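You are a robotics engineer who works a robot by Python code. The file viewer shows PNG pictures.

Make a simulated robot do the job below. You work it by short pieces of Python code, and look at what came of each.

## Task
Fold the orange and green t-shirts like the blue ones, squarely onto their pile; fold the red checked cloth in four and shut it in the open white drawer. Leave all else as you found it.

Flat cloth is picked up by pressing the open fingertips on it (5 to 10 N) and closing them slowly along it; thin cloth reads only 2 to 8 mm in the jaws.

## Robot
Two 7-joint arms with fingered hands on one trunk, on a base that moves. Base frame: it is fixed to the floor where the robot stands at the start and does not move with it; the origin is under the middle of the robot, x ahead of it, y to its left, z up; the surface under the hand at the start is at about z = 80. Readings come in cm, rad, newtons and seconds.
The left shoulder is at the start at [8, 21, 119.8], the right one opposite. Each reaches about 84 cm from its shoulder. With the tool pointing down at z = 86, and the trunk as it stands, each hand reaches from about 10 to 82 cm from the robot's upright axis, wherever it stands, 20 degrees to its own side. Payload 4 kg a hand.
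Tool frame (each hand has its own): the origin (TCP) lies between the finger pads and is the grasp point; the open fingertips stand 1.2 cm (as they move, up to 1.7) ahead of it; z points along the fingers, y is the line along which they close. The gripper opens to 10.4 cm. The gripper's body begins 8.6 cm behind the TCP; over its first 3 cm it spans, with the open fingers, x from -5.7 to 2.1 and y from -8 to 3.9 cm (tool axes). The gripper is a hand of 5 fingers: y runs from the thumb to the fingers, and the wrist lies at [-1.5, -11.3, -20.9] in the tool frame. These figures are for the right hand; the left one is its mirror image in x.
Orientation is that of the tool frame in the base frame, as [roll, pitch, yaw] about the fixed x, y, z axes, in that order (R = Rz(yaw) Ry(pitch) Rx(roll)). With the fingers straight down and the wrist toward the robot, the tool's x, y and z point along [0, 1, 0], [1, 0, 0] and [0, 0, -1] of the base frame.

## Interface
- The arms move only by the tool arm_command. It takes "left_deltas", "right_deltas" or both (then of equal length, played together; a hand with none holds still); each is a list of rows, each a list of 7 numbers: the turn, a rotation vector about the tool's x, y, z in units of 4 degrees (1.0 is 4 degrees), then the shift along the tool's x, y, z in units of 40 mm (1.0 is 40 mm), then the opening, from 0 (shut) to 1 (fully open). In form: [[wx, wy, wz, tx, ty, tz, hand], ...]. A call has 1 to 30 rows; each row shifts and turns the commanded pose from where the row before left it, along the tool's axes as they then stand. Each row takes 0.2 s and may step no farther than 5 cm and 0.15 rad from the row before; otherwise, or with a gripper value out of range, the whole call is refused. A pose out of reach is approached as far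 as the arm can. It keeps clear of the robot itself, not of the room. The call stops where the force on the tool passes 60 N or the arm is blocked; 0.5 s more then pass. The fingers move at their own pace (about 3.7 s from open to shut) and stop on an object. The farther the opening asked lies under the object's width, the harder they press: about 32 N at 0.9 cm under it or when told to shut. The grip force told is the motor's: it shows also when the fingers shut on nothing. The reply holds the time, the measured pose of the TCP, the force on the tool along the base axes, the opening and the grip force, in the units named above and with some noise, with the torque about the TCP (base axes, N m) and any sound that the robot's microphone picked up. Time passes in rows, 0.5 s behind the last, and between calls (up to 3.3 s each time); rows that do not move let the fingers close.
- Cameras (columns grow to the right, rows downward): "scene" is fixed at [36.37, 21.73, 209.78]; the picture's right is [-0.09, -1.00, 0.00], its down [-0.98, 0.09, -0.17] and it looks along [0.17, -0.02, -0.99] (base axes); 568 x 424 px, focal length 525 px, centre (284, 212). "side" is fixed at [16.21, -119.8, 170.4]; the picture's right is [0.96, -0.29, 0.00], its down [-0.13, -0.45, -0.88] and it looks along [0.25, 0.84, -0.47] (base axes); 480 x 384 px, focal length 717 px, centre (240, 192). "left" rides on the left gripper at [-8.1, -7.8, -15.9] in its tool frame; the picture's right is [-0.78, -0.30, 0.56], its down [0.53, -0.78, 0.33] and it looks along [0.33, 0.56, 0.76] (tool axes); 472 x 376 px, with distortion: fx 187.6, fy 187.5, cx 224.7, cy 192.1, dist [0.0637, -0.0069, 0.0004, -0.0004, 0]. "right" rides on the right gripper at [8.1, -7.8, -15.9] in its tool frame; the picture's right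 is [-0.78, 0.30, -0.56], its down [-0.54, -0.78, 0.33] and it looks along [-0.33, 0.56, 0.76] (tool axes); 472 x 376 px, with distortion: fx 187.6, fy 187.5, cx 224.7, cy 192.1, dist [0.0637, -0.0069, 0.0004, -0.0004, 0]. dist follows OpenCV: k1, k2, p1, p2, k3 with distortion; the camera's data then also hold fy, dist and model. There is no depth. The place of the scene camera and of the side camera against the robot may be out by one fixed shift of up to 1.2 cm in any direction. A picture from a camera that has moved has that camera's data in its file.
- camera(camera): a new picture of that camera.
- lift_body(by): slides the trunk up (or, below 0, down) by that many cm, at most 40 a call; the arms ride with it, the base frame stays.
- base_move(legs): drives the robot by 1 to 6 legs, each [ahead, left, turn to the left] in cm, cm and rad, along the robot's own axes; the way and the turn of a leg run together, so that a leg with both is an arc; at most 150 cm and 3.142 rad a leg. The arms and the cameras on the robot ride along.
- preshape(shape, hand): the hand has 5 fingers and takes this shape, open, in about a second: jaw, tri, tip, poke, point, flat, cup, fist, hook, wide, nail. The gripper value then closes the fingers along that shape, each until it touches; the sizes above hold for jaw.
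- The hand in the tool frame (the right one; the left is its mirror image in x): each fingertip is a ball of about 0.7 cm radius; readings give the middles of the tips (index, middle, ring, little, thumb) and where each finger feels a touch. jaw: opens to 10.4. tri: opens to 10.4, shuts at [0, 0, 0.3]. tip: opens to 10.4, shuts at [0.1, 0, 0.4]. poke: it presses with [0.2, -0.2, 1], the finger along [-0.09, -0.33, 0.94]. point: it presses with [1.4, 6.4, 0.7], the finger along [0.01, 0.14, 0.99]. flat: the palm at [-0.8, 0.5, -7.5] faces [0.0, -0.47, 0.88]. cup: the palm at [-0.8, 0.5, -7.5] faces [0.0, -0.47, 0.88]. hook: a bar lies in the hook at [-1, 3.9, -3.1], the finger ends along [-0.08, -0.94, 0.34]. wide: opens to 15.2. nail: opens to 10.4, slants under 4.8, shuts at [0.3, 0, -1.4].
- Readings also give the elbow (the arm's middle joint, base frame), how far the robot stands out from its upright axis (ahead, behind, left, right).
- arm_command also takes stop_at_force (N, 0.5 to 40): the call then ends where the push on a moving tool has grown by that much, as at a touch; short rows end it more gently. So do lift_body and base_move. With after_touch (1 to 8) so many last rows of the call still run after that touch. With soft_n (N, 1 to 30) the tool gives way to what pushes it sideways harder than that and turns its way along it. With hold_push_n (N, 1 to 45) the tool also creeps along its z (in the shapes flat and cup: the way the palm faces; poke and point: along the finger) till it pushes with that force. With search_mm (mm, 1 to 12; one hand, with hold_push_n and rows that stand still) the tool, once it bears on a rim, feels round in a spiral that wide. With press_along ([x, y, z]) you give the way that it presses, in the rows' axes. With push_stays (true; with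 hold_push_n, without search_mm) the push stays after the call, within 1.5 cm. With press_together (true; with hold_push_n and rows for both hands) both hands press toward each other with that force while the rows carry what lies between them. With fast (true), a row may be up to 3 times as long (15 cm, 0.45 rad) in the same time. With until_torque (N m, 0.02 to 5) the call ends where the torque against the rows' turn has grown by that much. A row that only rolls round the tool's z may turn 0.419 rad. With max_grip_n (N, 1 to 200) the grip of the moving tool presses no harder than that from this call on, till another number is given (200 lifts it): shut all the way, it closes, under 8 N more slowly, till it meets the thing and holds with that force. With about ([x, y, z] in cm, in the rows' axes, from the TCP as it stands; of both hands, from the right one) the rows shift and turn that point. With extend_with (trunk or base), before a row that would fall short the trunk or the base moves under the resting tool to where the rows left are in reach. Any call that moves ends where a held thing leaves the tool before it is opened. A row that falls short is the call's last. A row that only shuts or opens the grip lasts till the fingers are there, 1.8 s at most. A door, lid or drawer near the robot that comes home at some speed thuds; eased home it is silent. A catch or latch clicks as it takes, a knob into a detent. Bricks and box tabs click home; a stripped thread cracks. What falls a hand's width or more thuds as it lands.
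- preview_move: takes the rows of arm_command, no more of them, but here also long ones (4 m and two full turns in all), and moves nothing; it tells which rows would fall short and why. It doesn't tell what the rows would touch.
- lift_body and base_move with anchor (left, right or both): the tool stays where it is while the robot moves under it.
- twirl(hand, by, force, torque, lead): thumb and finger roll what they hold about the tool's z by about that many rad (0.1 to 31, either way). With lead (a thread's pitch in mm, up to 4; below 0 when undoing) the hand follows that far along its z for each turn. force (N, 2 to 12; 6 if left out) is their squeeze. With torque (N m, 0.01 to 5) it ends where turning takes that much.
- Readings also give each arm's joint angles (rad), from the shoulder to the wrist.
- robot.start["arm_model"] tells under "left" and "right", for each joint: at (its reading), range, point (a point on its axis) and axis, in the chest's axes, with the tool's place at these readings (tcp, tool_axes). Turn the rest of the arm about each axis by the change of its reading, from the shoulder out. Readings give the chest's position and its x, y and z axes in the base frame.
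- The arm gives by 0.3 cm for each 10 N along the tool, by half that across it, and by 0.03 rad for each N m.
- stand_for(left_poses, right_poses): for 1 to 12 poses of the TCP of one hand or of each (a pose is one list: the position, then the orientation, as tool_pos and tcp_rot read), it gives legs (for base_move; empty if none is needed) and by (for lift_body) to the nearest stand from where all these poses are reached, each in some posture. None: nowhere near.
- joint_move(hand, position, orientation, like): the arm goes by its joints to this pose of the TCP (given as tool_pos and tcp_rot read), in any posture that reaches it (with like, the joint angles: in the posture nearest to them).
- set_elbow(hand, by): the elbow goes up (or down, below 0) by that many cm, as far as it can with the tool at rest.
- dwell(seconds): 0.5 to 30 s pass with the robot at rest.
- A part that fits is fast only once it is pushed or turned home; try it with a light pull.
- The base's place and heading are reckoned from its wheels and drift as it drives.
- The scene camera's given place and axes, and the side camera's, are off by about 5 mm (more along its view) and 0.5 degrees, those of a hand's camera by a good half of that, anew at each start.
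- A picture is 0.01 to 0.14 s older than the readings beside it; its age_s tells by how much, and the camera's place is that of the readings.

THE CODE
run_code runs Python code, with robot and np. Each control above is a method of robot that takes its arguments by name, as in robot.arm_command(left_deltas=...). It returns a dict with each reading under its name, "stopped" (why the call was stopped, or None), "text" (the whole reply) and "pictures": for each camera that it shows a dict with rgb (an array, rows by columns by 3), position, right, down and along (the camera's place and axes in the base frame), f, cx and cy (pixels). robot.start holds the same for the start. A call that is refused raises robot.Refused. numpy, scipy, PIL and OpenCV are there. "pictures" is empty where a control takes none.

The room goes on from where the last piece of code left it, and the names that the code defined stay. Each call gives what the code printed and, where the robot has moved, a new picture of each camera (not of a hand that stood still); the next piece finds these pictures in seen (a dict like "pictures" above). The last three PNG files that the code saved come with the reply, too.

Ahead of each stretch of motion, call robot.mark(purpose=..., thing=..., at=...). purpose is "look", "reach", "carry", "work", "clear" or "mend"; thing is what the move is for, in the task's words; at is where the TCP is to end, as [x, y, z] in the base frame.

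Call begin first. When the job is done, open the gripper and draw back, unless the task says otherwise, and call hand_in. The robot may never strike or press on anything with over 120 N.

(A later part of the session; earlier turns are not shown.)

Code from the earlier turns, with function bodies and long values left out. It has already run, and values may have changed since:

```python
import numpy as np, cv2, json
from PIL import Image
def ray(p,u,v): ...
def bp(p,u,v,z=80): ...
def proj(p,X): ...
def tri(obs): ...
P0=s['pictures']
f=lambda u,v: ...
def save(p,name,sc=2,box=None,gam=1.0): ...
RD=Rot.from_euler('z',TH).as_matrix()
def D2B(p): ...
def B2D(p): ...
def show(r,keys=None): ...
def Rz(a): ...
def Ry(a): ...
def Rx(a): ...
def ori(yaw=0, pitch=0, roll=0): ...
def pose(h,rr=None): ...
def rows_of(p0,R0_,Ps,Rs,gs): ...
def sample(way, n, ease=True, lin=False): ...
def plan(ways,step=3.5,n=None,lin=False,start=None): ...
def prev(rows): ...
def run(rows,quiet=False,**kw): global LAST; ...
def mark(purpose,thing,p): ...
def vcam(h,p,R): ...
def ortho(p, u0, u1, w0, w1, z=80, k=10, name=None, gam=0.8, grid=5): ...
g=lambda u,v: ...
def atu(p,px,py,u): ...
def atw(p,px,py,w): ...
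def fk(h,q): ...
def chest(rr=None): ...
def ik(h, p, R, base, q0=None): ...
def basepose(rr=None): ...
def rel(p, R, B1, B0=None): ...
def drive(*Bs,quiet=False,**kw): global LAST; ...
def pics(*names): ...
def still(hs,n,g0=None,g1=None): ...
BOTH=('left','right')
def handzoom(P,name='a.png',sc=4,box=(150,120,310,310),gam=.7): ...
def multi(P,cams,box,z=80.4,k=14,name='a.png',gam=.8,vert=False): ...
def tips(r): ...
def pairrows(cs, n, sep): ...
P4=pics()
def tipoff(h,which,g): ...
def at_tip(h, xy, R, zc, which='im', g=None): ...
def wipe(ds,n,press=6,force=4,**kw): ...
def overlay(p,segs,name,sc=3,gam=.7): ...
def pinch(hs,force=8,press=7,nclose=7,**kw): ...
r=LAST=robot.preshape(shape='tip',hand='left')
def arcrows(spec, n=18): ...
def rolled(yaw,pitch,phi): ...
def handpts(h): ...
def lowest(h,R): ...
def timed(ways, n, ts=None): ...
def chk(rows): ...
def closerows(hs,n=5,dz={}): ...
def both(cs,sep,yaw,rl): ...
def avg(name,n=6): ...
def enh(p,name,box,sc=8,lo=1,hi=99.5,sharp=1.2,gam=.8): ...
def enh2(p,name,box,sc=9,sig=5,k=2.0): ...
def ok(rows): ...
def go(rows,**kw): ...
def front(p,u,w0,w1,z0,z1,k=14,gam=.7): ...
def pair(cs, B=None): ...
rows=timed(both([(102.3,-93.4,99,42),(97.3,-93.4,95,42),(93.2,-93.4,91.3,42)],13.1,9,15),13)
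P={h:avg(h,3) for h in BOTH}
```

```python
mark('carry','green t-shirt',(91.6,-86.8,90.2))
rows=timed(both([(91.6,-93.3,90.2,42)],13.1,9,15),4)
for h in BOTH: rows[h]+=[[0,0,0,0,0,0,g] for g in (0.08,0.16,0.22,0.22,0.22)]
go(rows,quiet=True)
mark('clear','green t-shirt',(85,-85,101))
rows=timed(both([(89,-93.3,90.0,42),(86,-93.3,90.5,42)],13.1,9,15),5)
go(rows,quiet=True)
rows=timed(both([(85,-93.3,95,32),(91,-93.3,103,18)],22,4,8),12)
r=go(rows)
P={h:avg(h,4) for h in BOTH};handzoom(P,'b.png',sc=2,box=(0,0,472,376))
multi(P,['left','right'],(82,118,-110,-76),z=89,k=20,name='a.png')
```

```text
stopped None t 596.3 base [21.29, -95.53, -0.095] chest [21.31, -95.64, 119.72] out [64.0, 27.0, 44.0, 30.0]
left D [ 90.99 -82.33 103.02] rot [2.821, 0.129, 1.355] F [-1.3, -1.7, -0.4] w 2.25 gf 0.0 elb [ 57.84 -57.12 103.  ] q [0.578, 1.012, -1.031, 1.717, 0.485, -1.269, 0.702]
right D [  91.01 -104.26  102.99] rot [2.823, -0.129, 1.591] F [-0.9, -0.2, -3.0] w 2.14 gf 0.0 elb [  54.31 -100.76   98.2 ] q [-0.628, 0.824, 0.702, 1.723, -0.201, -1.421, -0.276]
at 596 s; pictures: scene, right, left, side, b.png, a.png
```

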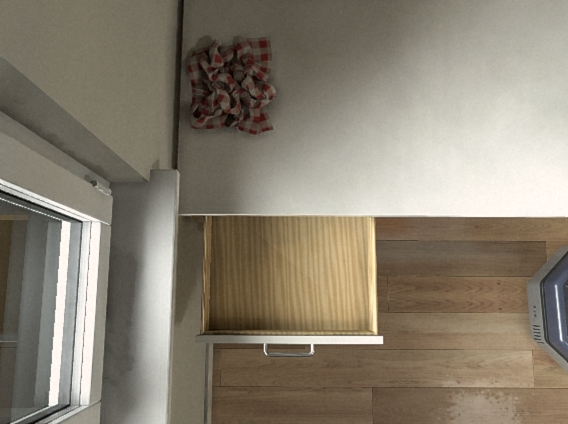

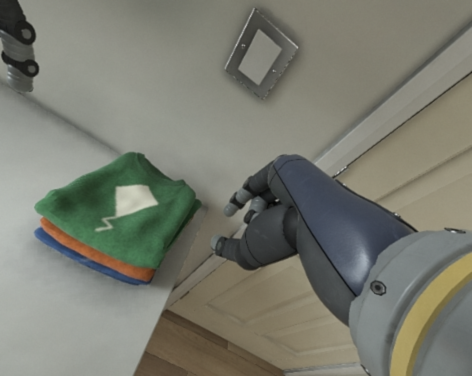

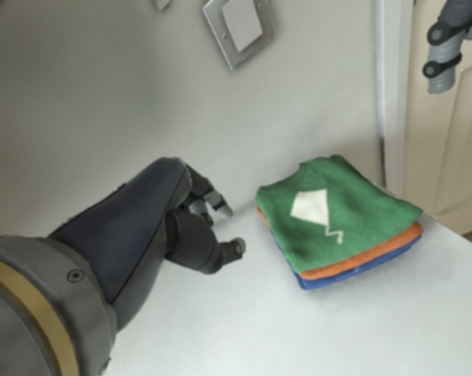

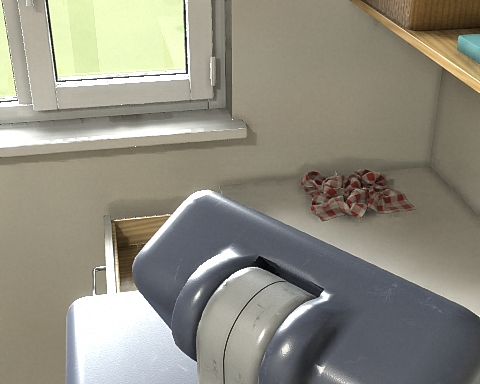

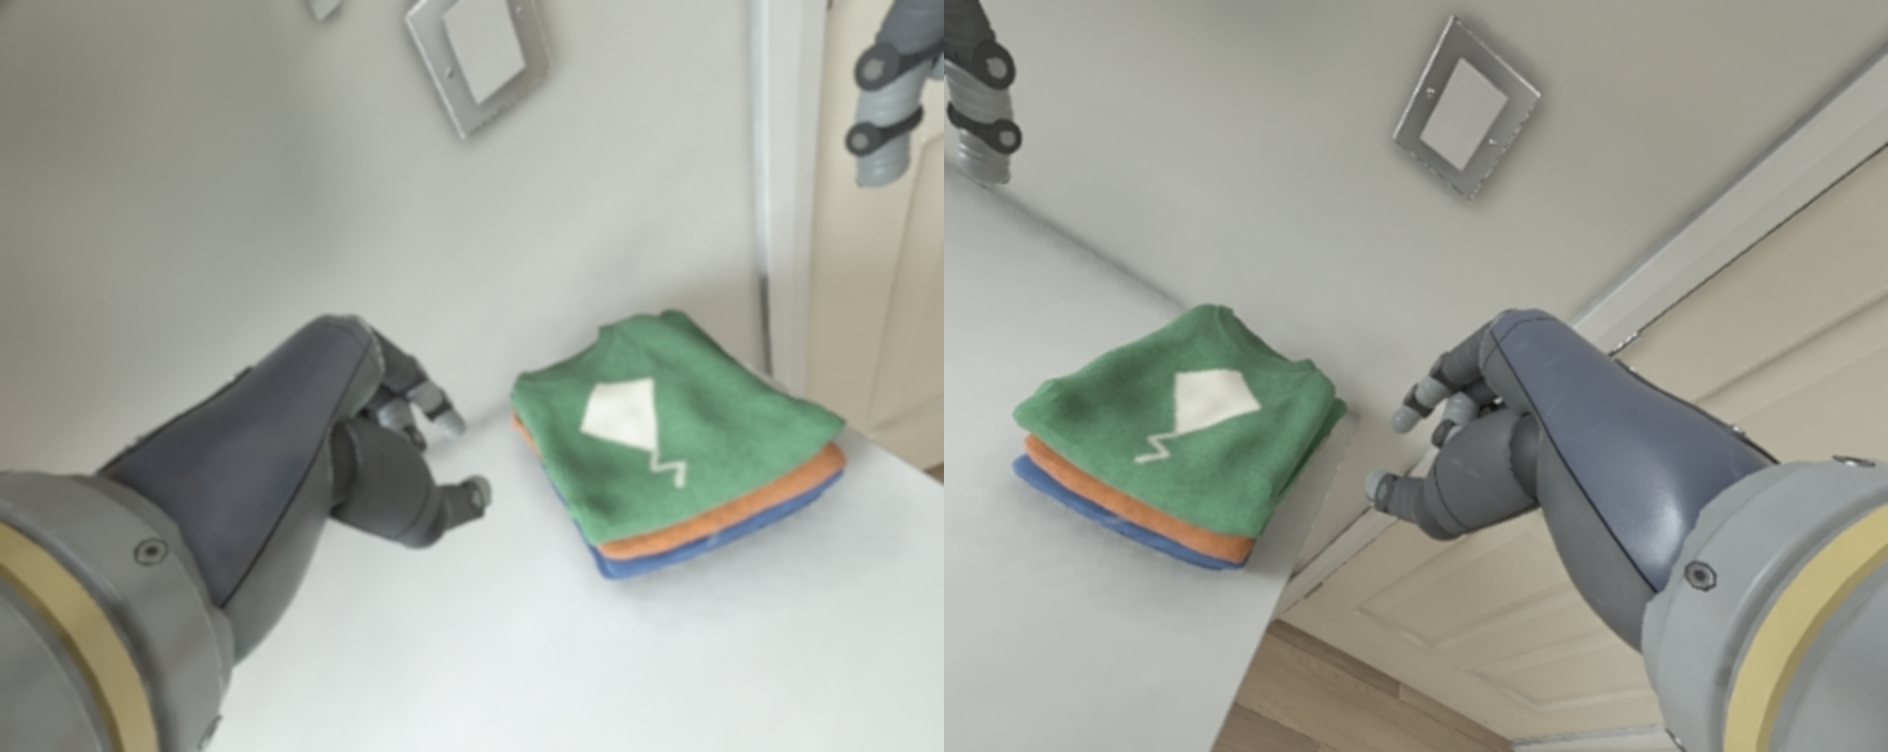

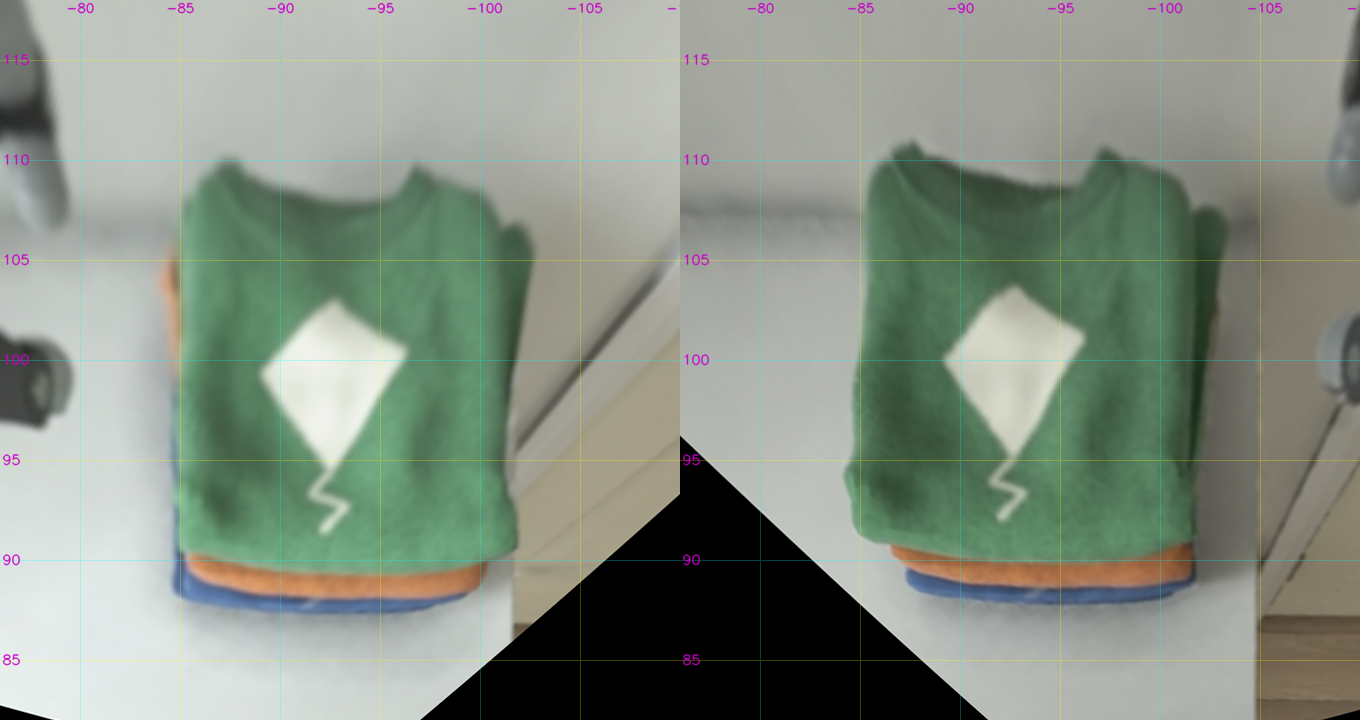

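```python
L,Rr=P['left'],P['right']
save(L,'a.png',6,(245,140,435,300),.7);save(Rr,'b.png',6,(25,140,215,300),.7)
```

```text
at 596 s; pictures: a.png, b.png
```

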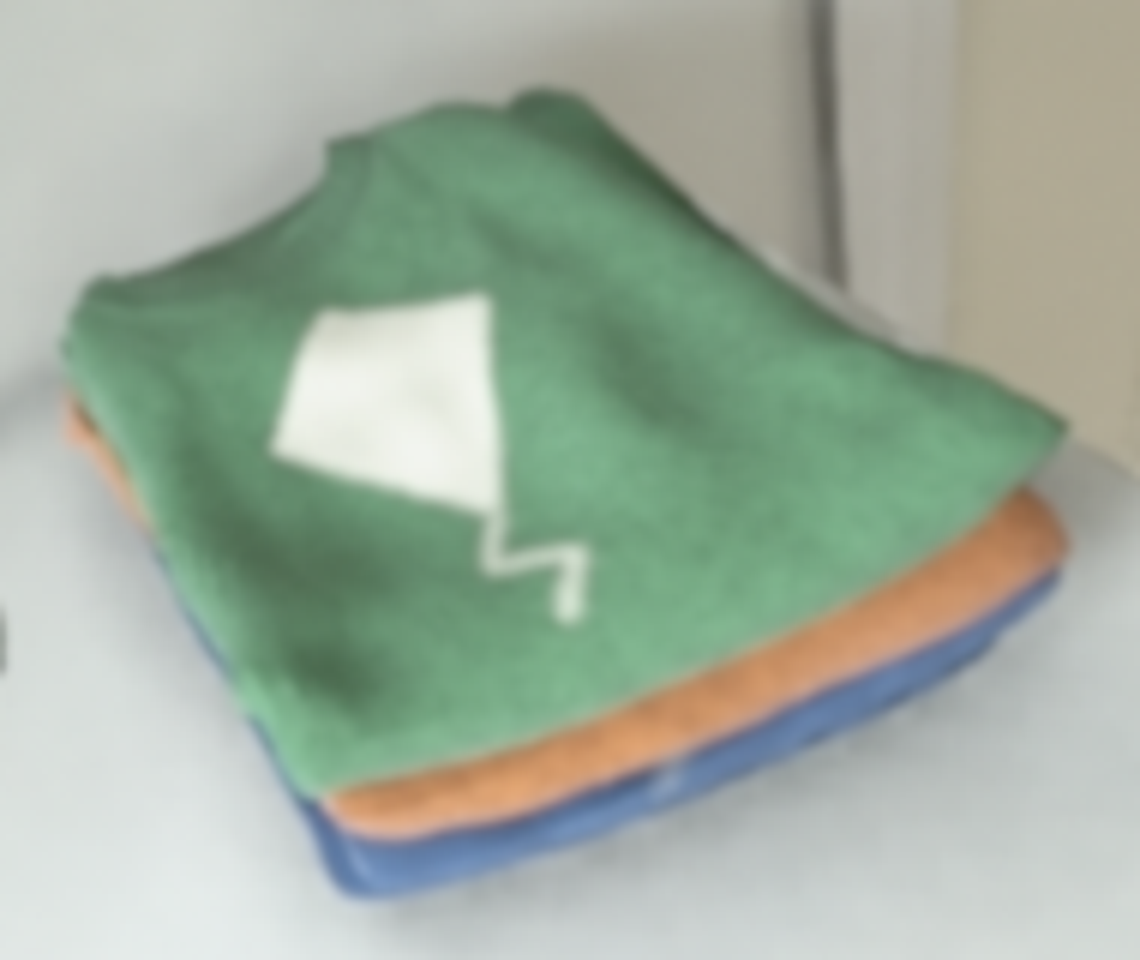

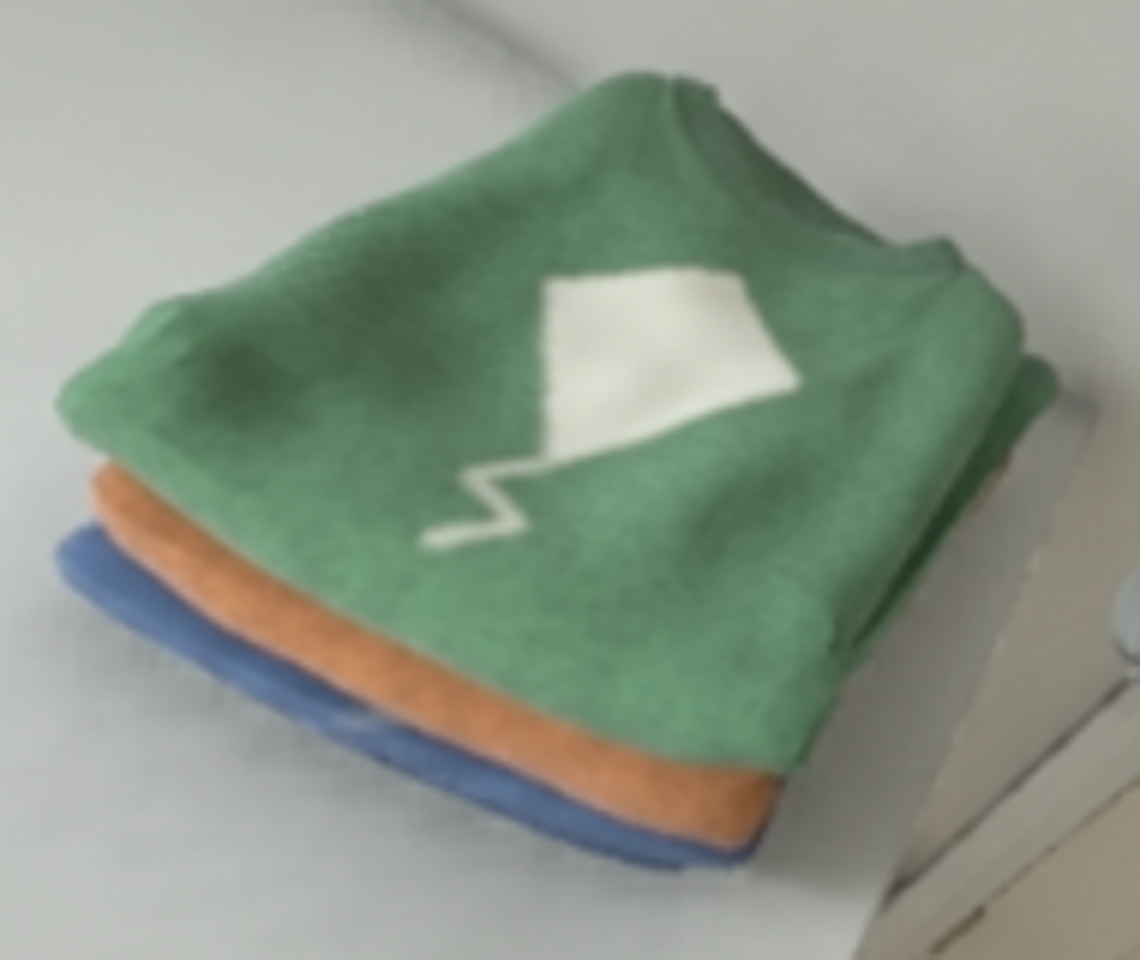

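```python
pts={'green NL':((315,795),(62,410)),'green NR':((1068,428),(800,768)),'orange NL':((350,825),(95,485)),'orange NR':((1065,535),(745,845)),'blue NL':((350,893),(58,560)),'blue NR':((1058,575),(745,860)),
'neck R':((330,145),(945,240)),'neck L':((100,278),(715,92)),'hem R':((560,90),(1055,365)),'kite top':((322,312),(738,275)),'kite bottom':((497,515),(548,465)),'kite L':((272,452),(548,280)),'kite R':((488,295),(802,383))}
for k,(a,b) in pts.items():
    X,e=tri([(L,245+a[0]/6-.5,140+a[1]/6-.5),(Rr,25+b[0]/6-.5,140+b[1]/6-.5)]);print(k,B2D(X),e)
```

```text
green NL [ 90.77 -85.25  89.13] [array([-1.4, -2.7]), array([-3. ,  2.4])]
green NR [  90.73 -101.72   89.3 ] [array([-2.3, -2.3]), array([-1.5,  2.2])]
orange NL [ 91.19 -85.41  85.95] [array([-1.3, -2.3]), array([-2.5,  2. ])]
orange NR [  90.57 -101.81   85.17] [array([-1.7, -1.6]), array([-1. ,  1.6])]
blue NL [ 91.58 -84.17  81.09] [array([-0.7, -1.3]), array([-1.4,  1.2])]
blue NR [  91.09 -102.17   82.64] [array([-2.7, -2.8]), array([-1.8,  2.7])]
neck R [110.8  -97.08  88.26] [array([-0.7, -1.2]), array([-0.8,  1.1])]
neck L [110.8  -87.71  88.56] [array([-0.6, -1. ]), array([-0.8,  1. ])]
hem R [ 106.55 -102.68   89.29] [array([-1.5, -2.7]), array([-1.7,  2.2])]
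kite top [103.33 -92.77  89.04] [array([-0.8, -1.3]), array([-0.9,  1.2])]
kite bottom [ 94.96 -92.63  88.62] [array([-1.2, -1.7]), array([-1.4,  1.6])]
kite L [100.01 -89.07  88.57] [array([-0.8, -1.4]), array([-1.1,  1.3])]
kite R [100.44 -96.34  89.48] [array([-1.1, -1.6]), array([-1.1,  1.5])]
at 596 s; pictures: none, as the robot has not moved
```

```python
S=avg('scene',16);Sd=avg('side',16)
ortho(S,70,110,20,56,z=81,k=26,name='a.png',gam=.6)
save(Sd,'b.png',9,(292,155,425,235),.65)
```

```text
at 596 s; pictures: a.png, b.png
```

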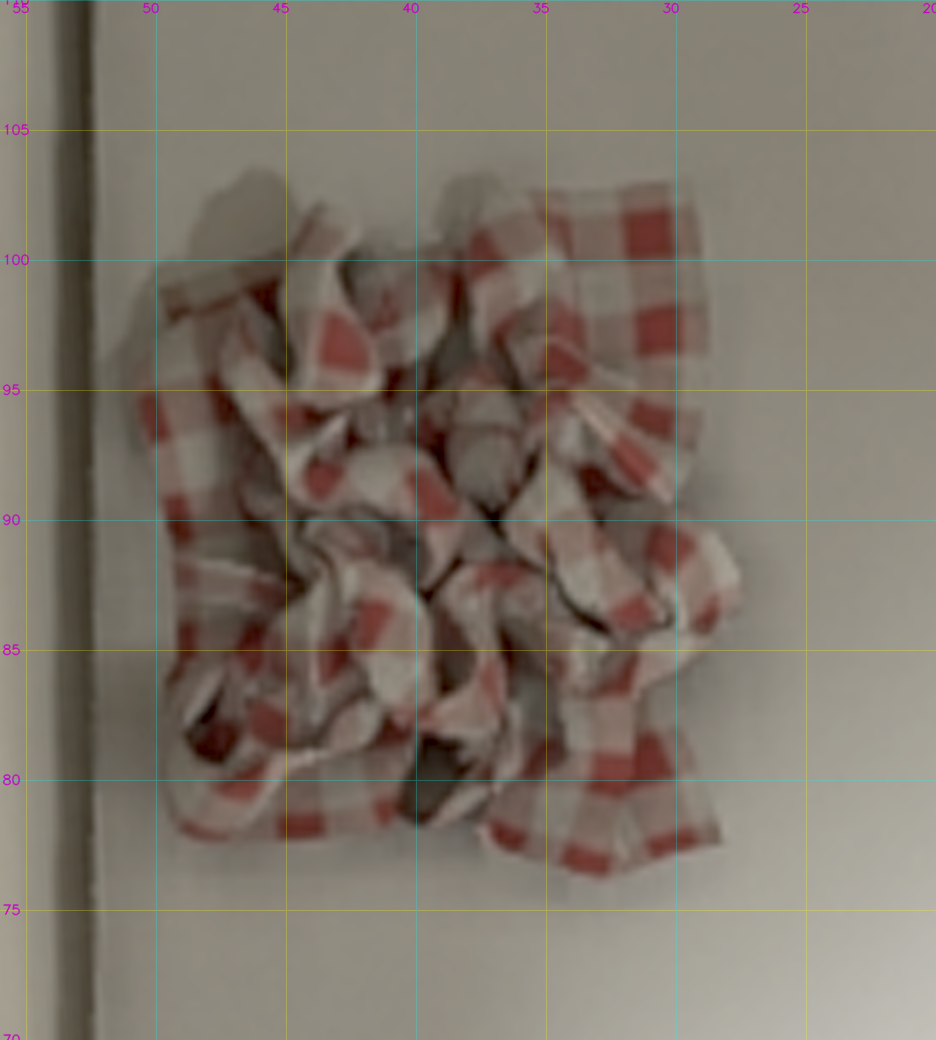

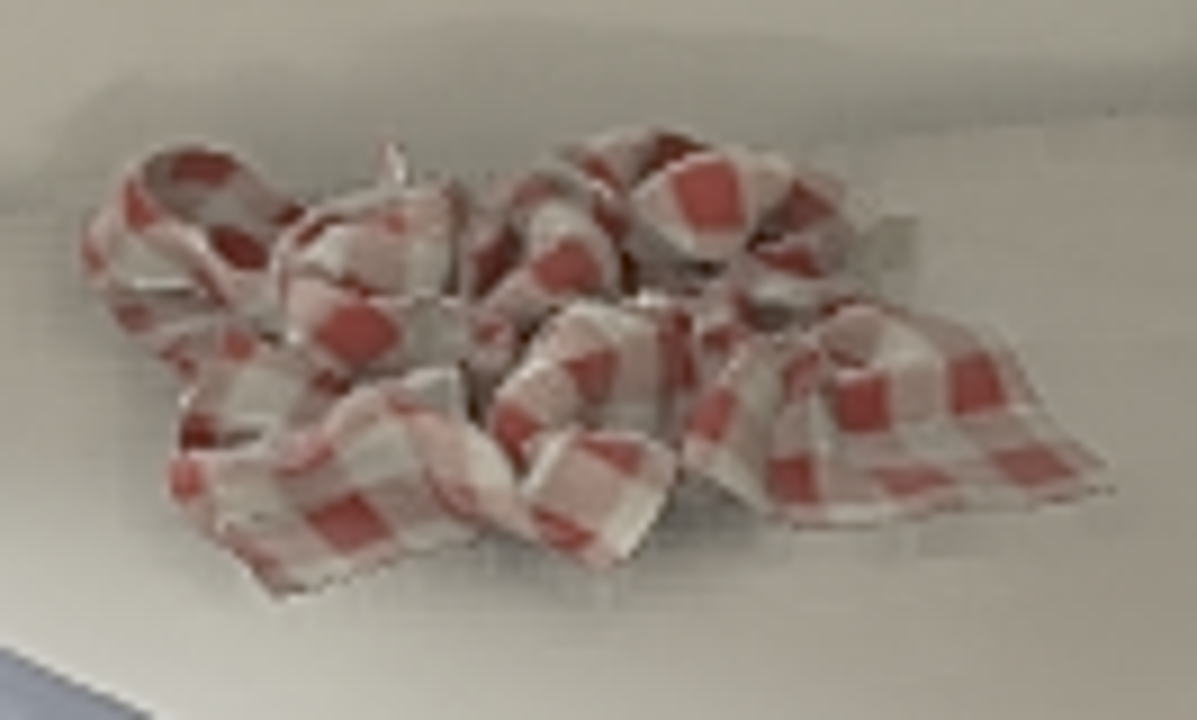

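```python
for k in ['P0','P1','P2','P3','P4','P9','P10','P11']:
    v=globals()[k];print(k,list(v.keys()))
save(P0['side'],'a.png',2.5,(0,180,480,384),.6) if False else None
a=Image.fromarray(((np.asarray(P0['side']['rgb'])/255.)**.6*255).astype(np.uint8)).resize((960,768),Image.BICUBIC);a.save('a.png')
handzoom(P4,'b.png',sc=2,box=(0,0,472,376),gam=.6)
handzoom(P0,'c.png',sc=2,box=(0,0,472,376),gam=.6)
```

```text
P0 ['scene', 'right', 'left', 'side']
P1 ['scene', 'side', 'left', 'right']
P2 ['right']
P3 ['scene', 'right', 'left', 'side']
P4 ['scene', 'side', 'left', 'right']
P9 ['scene', 'side', 'left', 'right']
P10 ['scene', 'side', 'left', 'right']
P11 ['scene', 'side', 'left', 'right']
at 596 s; pictures: a.png, b.png, c.png
```

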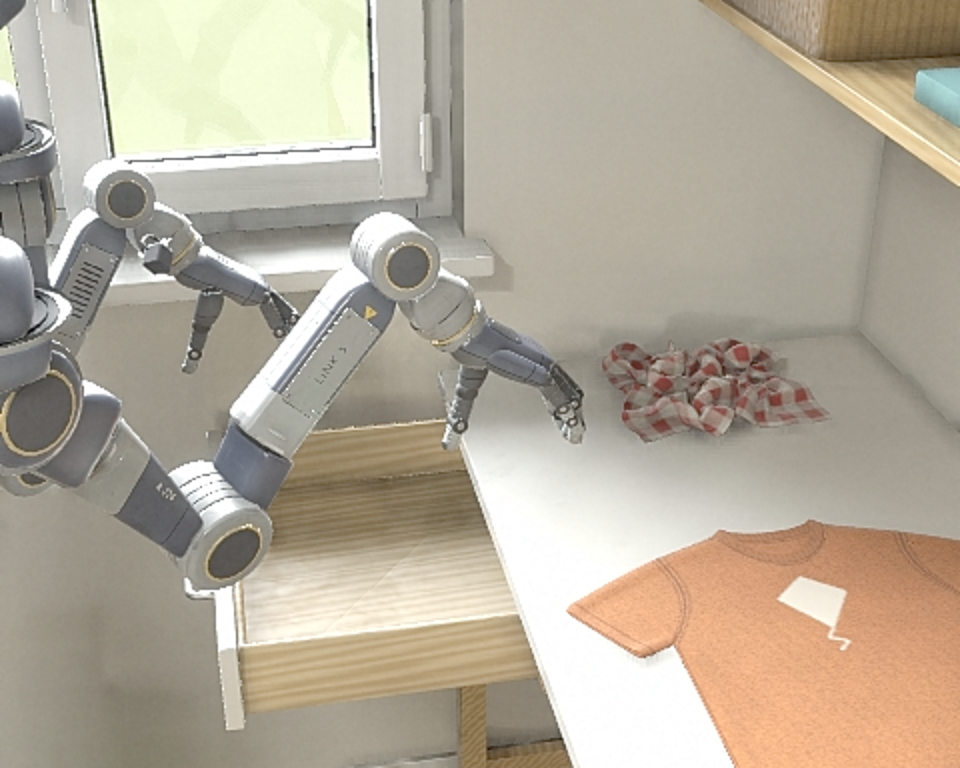

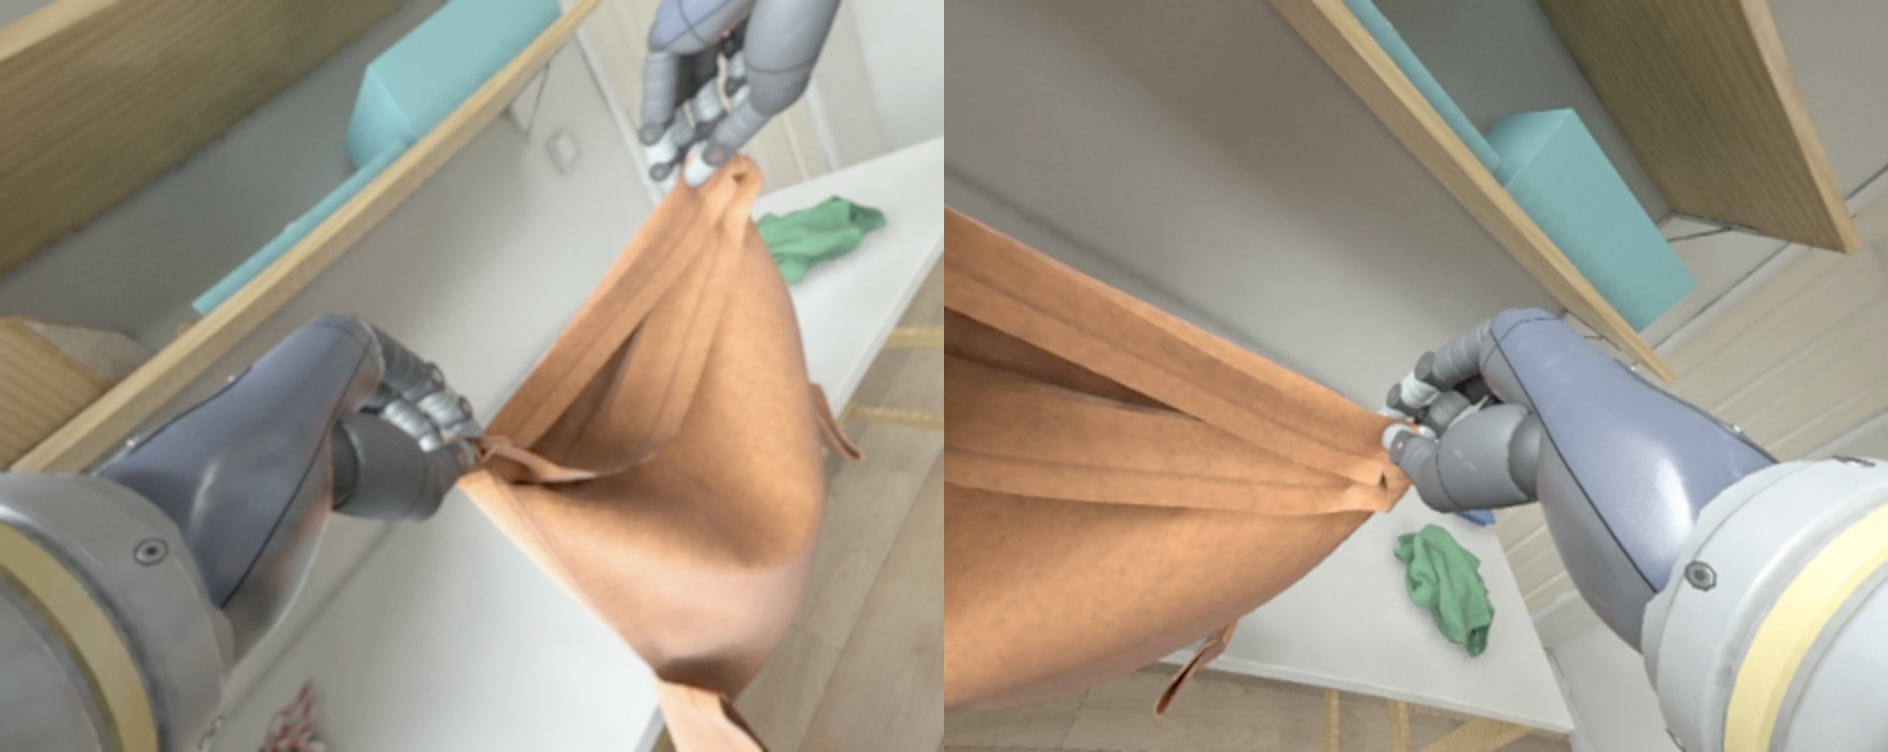

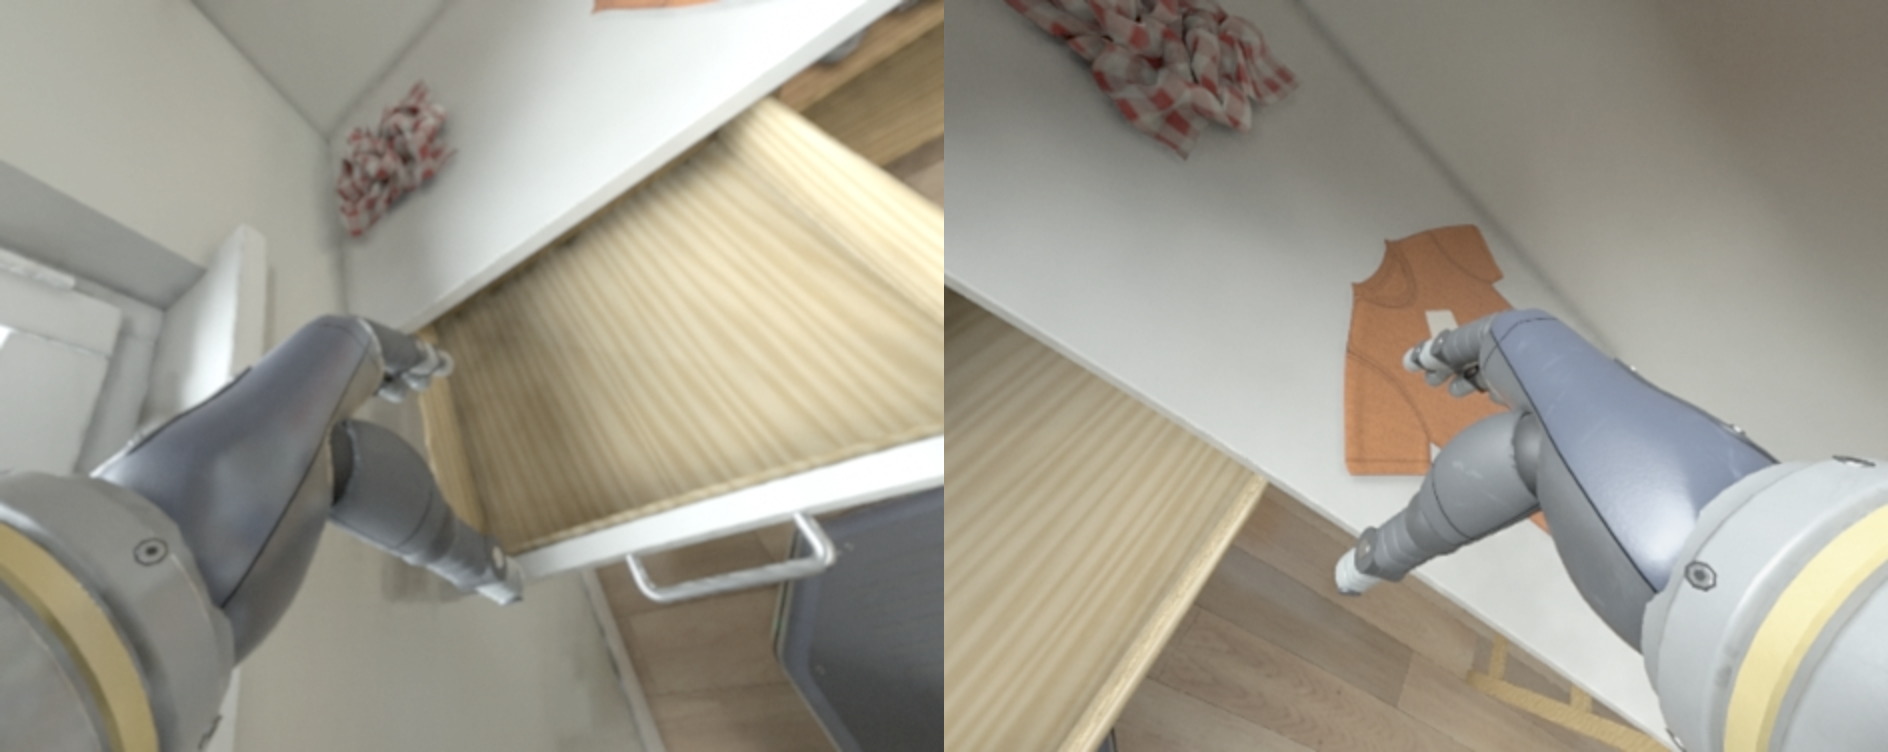

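```python
for u in (56,58,60,63): print(u,atu(P0['side'],236,360,u))
save(P0['left'],'a.png',7,(340,0,472,120),.55)
Sd=avg('side',6);save(Sd,'b.png',5,(90,260,320,384),.6)
for px in((420,25),(430,60),(460,30)):
    print(px,[np.round(B2D(bp(P0['left'],*px,z))) for z in(0,30,60,70)])
```

```text
56 [56.   32.9  35.32]
58 [58.   43.51 25.8 ]
60 [60.   54.12 16.28]
63 [63.   70.04  2.  ]
(420, 25) [array([129., -60.,   0.]), array([100., -37.,  30.]), array([ 71., -15.,  60.]), array([61., -8., 70.])]
(430, 60) [array([105., -50.,   0.]), array([ 83., -30.,  30.]), array([ 60., -11.,  60.]), array([53., -4., 70.])]
(460, 30) [array([111., -64.,   0.]), array([ 87., -41.,  30.]), array([ 63., -17.,  60.]), array([55., -9., 70.])]
at 596 s; pictures: a.png, b.png
```

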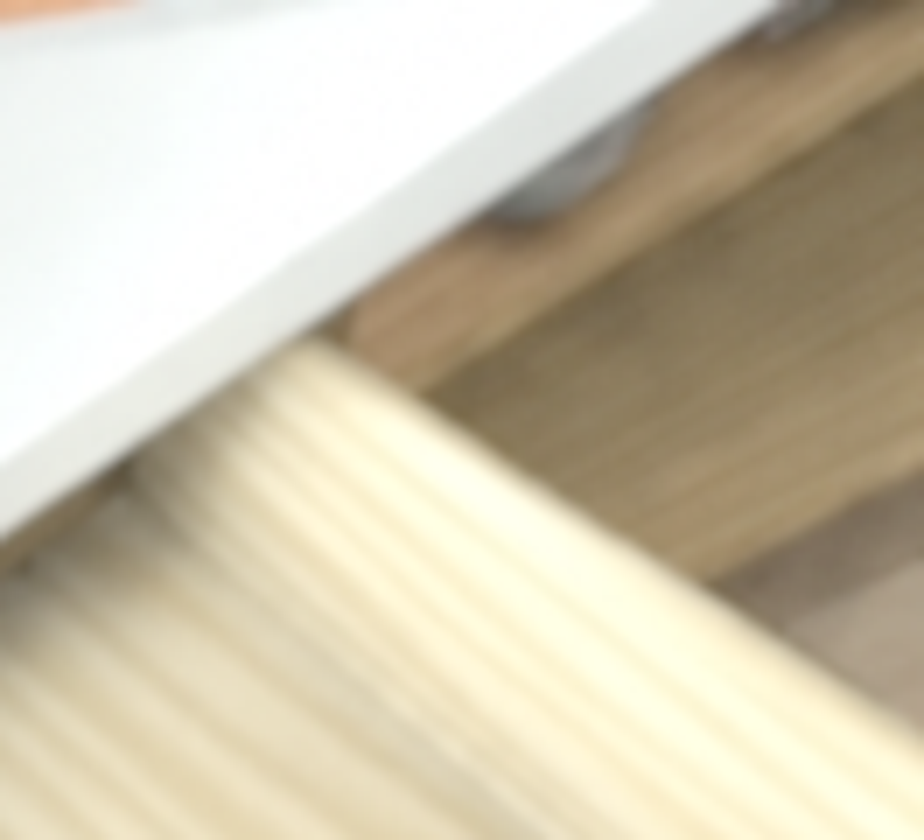

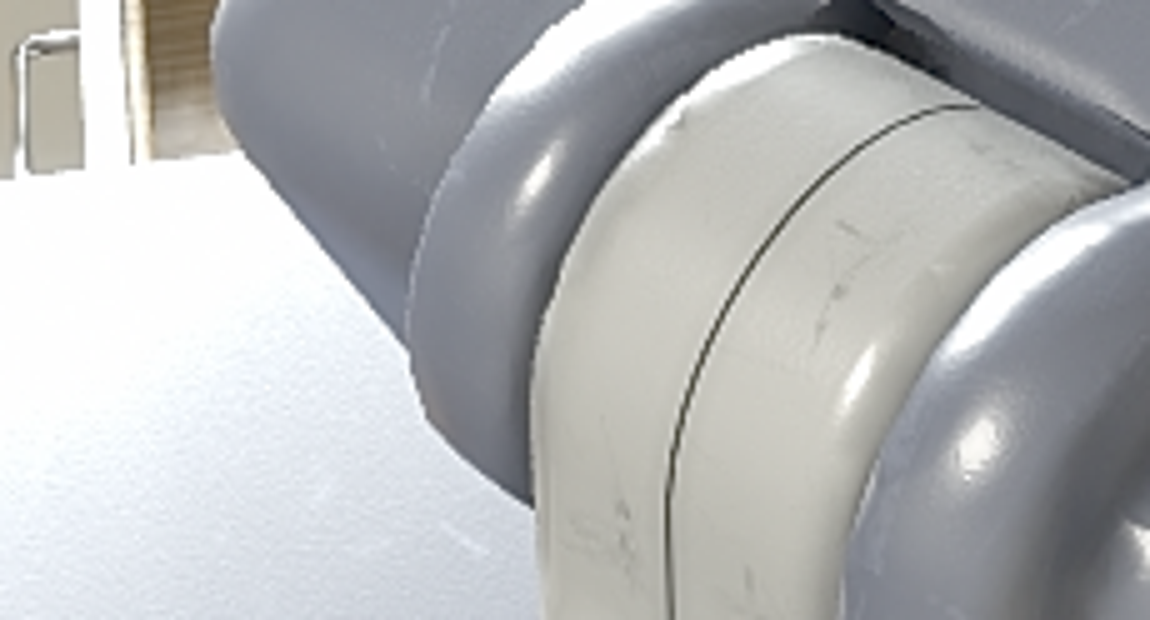

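```python
for B in((36,-12,52),(36,-10,55),(36,-8,55),(36,-10,45)):
    print(B)
    for h,p,R in(('left',(79,30,81.1),ori(85,0,0)),('right',(99.7,30,81.1),ori(90,0,0))):
        q=LAST[h+'_joint angles']
        q,e,pts=ik(h,p,R,(*B,119.8),q);print('  ',h,np.round(q,2),round(e,2),'elbow',np.round(pts[3]),'wrist',np.round(pts[5]))
```

```text
(36, -12, 52)
   left [-0.42  1.1  -1.1   0.58  0.28 -1.41  1.61] 0.0 elbow [ 47.  21. 106.] wrist [ 77.  19. 102.]
   right [ 0.18  1.25  0.75  0.05 -0.13 -0.93 -1.16] 0.38 elbow [ 77.   1. 109.] wrist [101.  18. 102.]
(36, -10, 55)
   left [-0.53  1.13 -1.1   0.51  0.3  -1.39  1.63] 0.0 elbow [ 47.  21. 106.] wrist [ 77.  19. 102.]
   right [ 0.16  1.11  0.73  0.38 -0.04 -1.12 -1.21] 0.01 elbow [ 75.   4. 105.] wrist [101.  19. 102.]
(36, -8, 55)
   left [-0.55  1.11 -1.1   0.55  0.29 -1.43  1.66] 0.0 elbow [ 47.  23. 106.] wrist [ 77.  19. 102.]
   right [ 0.14  1.05  0.73  0.51 -0.01 -1.19 -1.24] 0.0 elbow [ 74.   6. 104.] wrist [101.  19. 102.]
(36, -10, 45)
   left [-0.24  1.01 -1.1   0.81  0.22 -1.54  1.67] 0.0 elbow [ 47.  25. 103.] wrist [ 77.  19. 102.]
   right [ 0.06  1.25  0.75  0.05 -0.13 -0.92 -1.17] 1.27 elbow [ 76.   0. 109.] wrist [100.  18. 102.]
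at 596 s; pictures: none, as the robot has not moved
```

```python
mark('reach','red checked cloth',(79,30,90))
drive((30.3,-60,0),quiet=True)
Rr=avg('right',4);Lf=avg('left',4);handzoom({'left':Lf,'right':Rr},'a.png',sc=2,box=(0,0,472,376))
print(basepose())
```

```text
[ 29.95 -60.46   0.52]
at 599 s; pictures: scene, right, left, side, a.png
```

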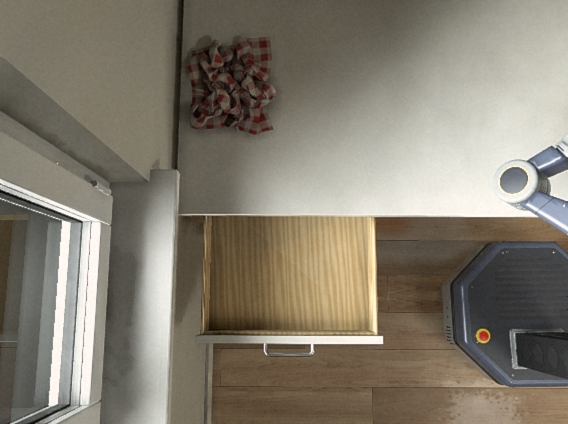

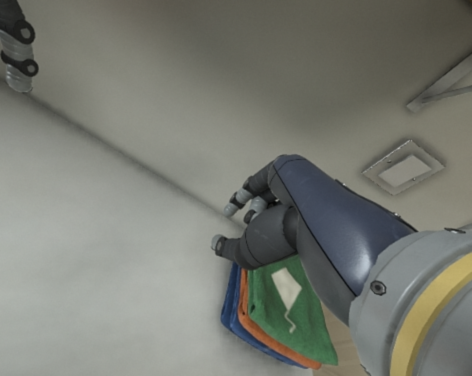

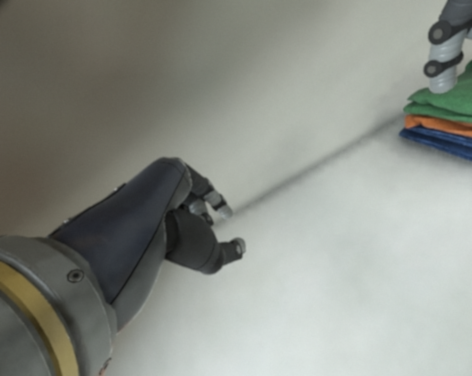

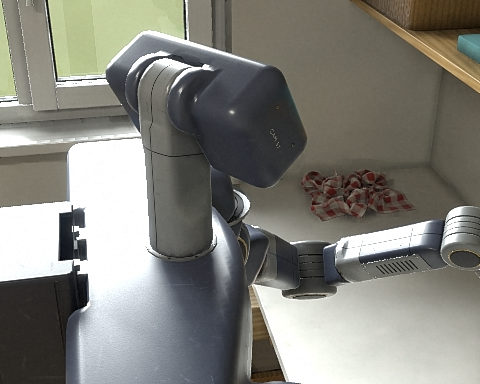

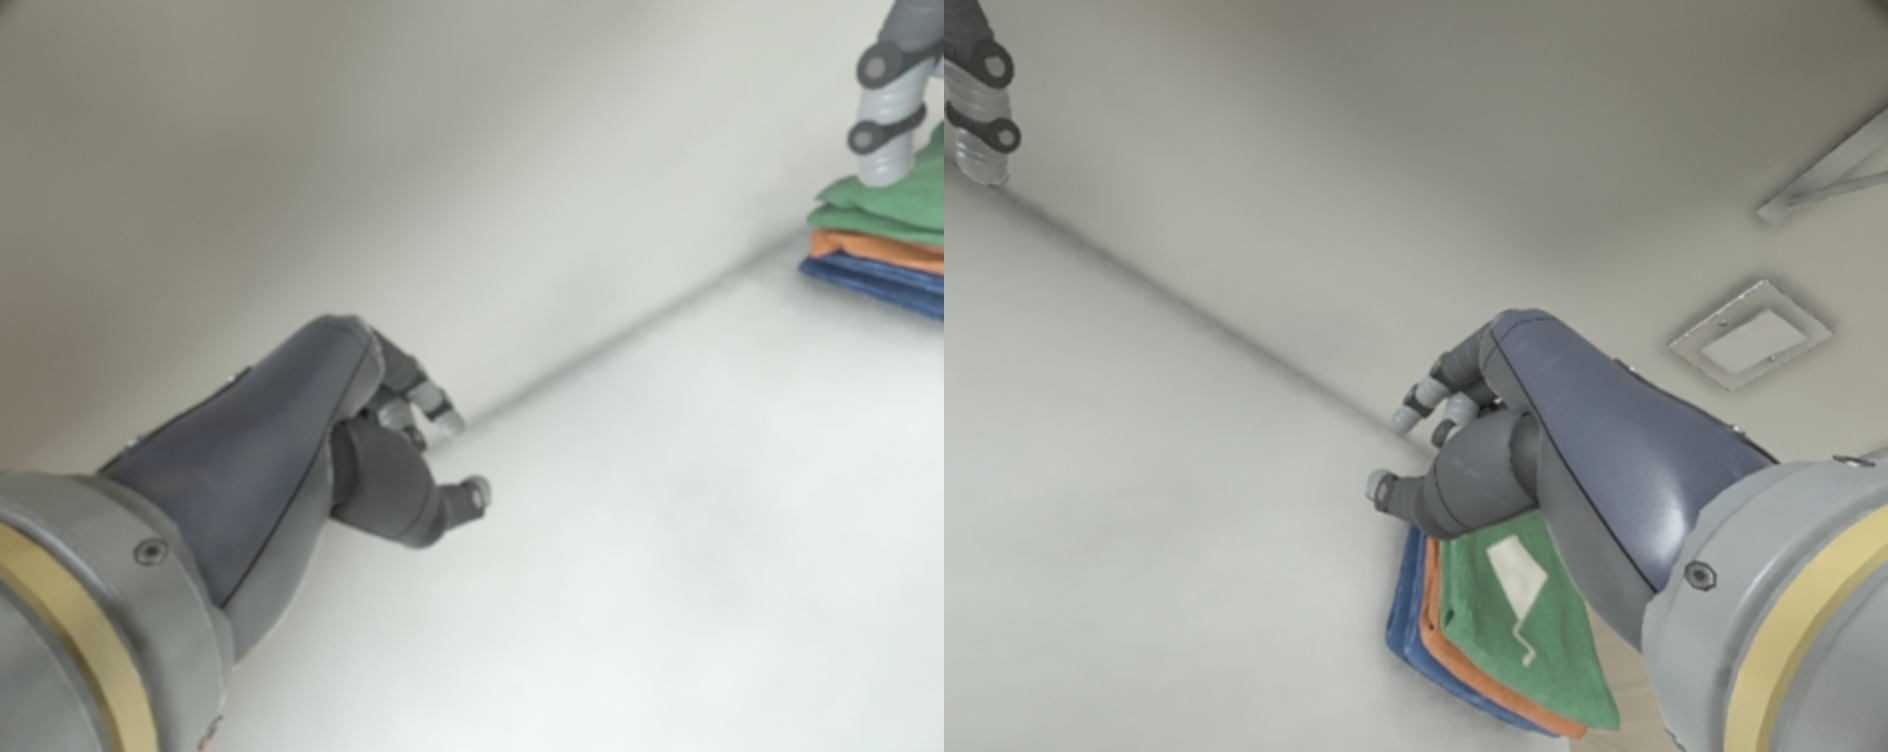

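```python
def sideview(p,w,u0,u1,z0,z1,k=24):
    us=u1-(np.arange(int((u1-u0)*k))+.5)/k;zs=z1-(np.arange(int((z1-z0)*k))+.5)/k
    Z,U=np.meshgrid(zs,us,indexing='ij');X=np.stack([U,np.full_like(U,w),Z],-1).reshape(-1,3)@RD.T
    q=proj(p,X);im=cv2.remap(np.asarray(p['rgb']).astype(np.uint8),q[:,0].reshape(U.shape).astype(np.float32),q[:,1].reshape(U.shape).astype(np.float32),cv2.INTER_CUBIC)
    for u in range(int(np.ceil(u0/5))*5,int(u1)+1,5): x=int((u1-u)*k);cv2.line(im,(x,0),(x,8),(255,0,255),1);cv2.putText(im,str(u),(x-12,22),0,.5,(200,0,200),1,cv2.LINE_AA)
    return im
Image.fromarray(np.vstack([sideview(Lf,-84.7,85,118,77,98,34),sideview(Rr,-84.7,85,118,77,98,34)])).save('a.png')
```

```text
at 599 s; pictures: a.png
```

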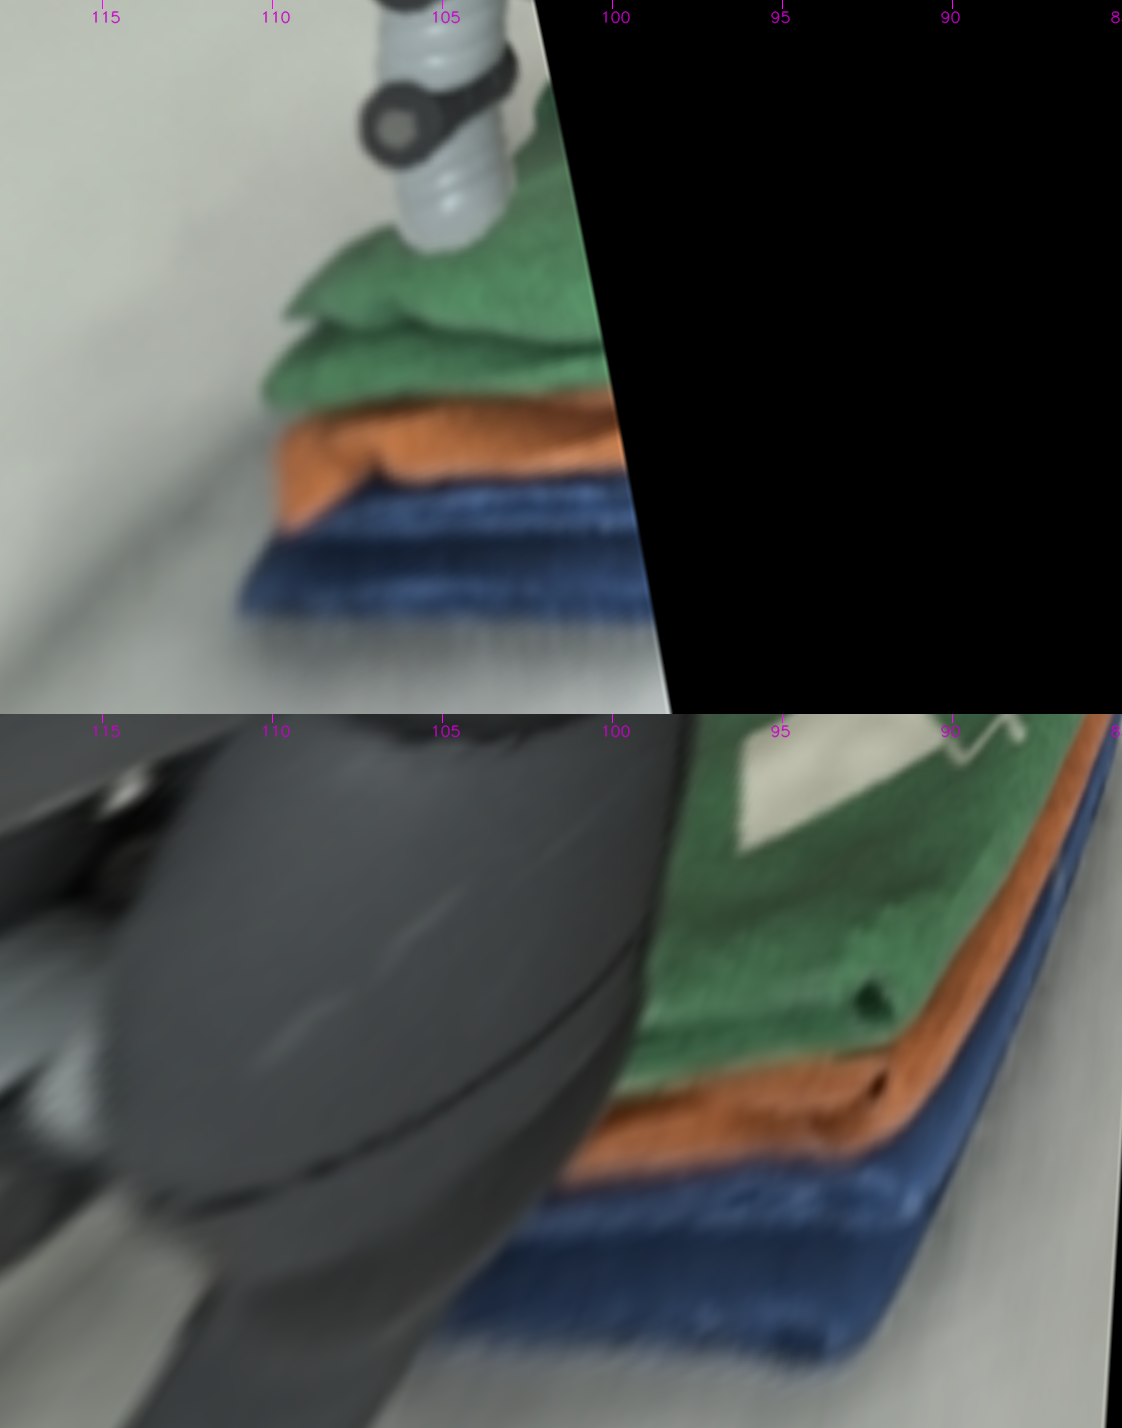

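```python
B1=(36,-7,55)
pl,Rl=rel((75,29,99),ori(76,4,0),B1);pr,Rr_=rel((96,27,100),ori(80,6,0),B1)
print(pl,pr)
r=go(timed({'left':[(pl,Rl,.28)],'right':[(pr,Rr_,.28)]},10),quiet=True)
drive(B1)
S=avg('scene',4);P={h:avg(h,4) for h in BOTH};P['scene']=S
handzoom(P,'b.png',sc=2,box=(0,0,472,376),gam=.6)
multi(P,['left','right'],(70,110,20,54),z=80.4,k=22,name='a.png',gam=.6)
```

```text
[ 81.91 -71.29  99.  ] [ 92.48 -89.54 100.  ]
stopped None t 605.6 base [34.99, -10.26, 0.866] chest [35.59, -9.9, 119.69] out [67.0, 27.0, 29.0, 43.0]
left D [74.88 29.49 98.94] rot [3.07, -0.002, 2.81] F [0.3, 0.0, -0.4] w 2.82 gf 0.1 elb [ 44.89  29.34 108.  ] q [-0.351, 1.208, -1.012, 1.206, 0.234, -1.923, 1.449]
right D [95.86 27.65 99.93] rot [3.033, -0.003, 2.878] F [-0.7, 1.4, -0.8] w 2.74 gf 0.1 elb [ 70.08   9.86 103.  ] q [-0.038, 1.031, 0.681, 1.314, 0.017, -1.726, -0.937]
base D [35.81 -6.86 55.12]
at 606 s; pictures: scene, right, left, side, b.png, a.png
```

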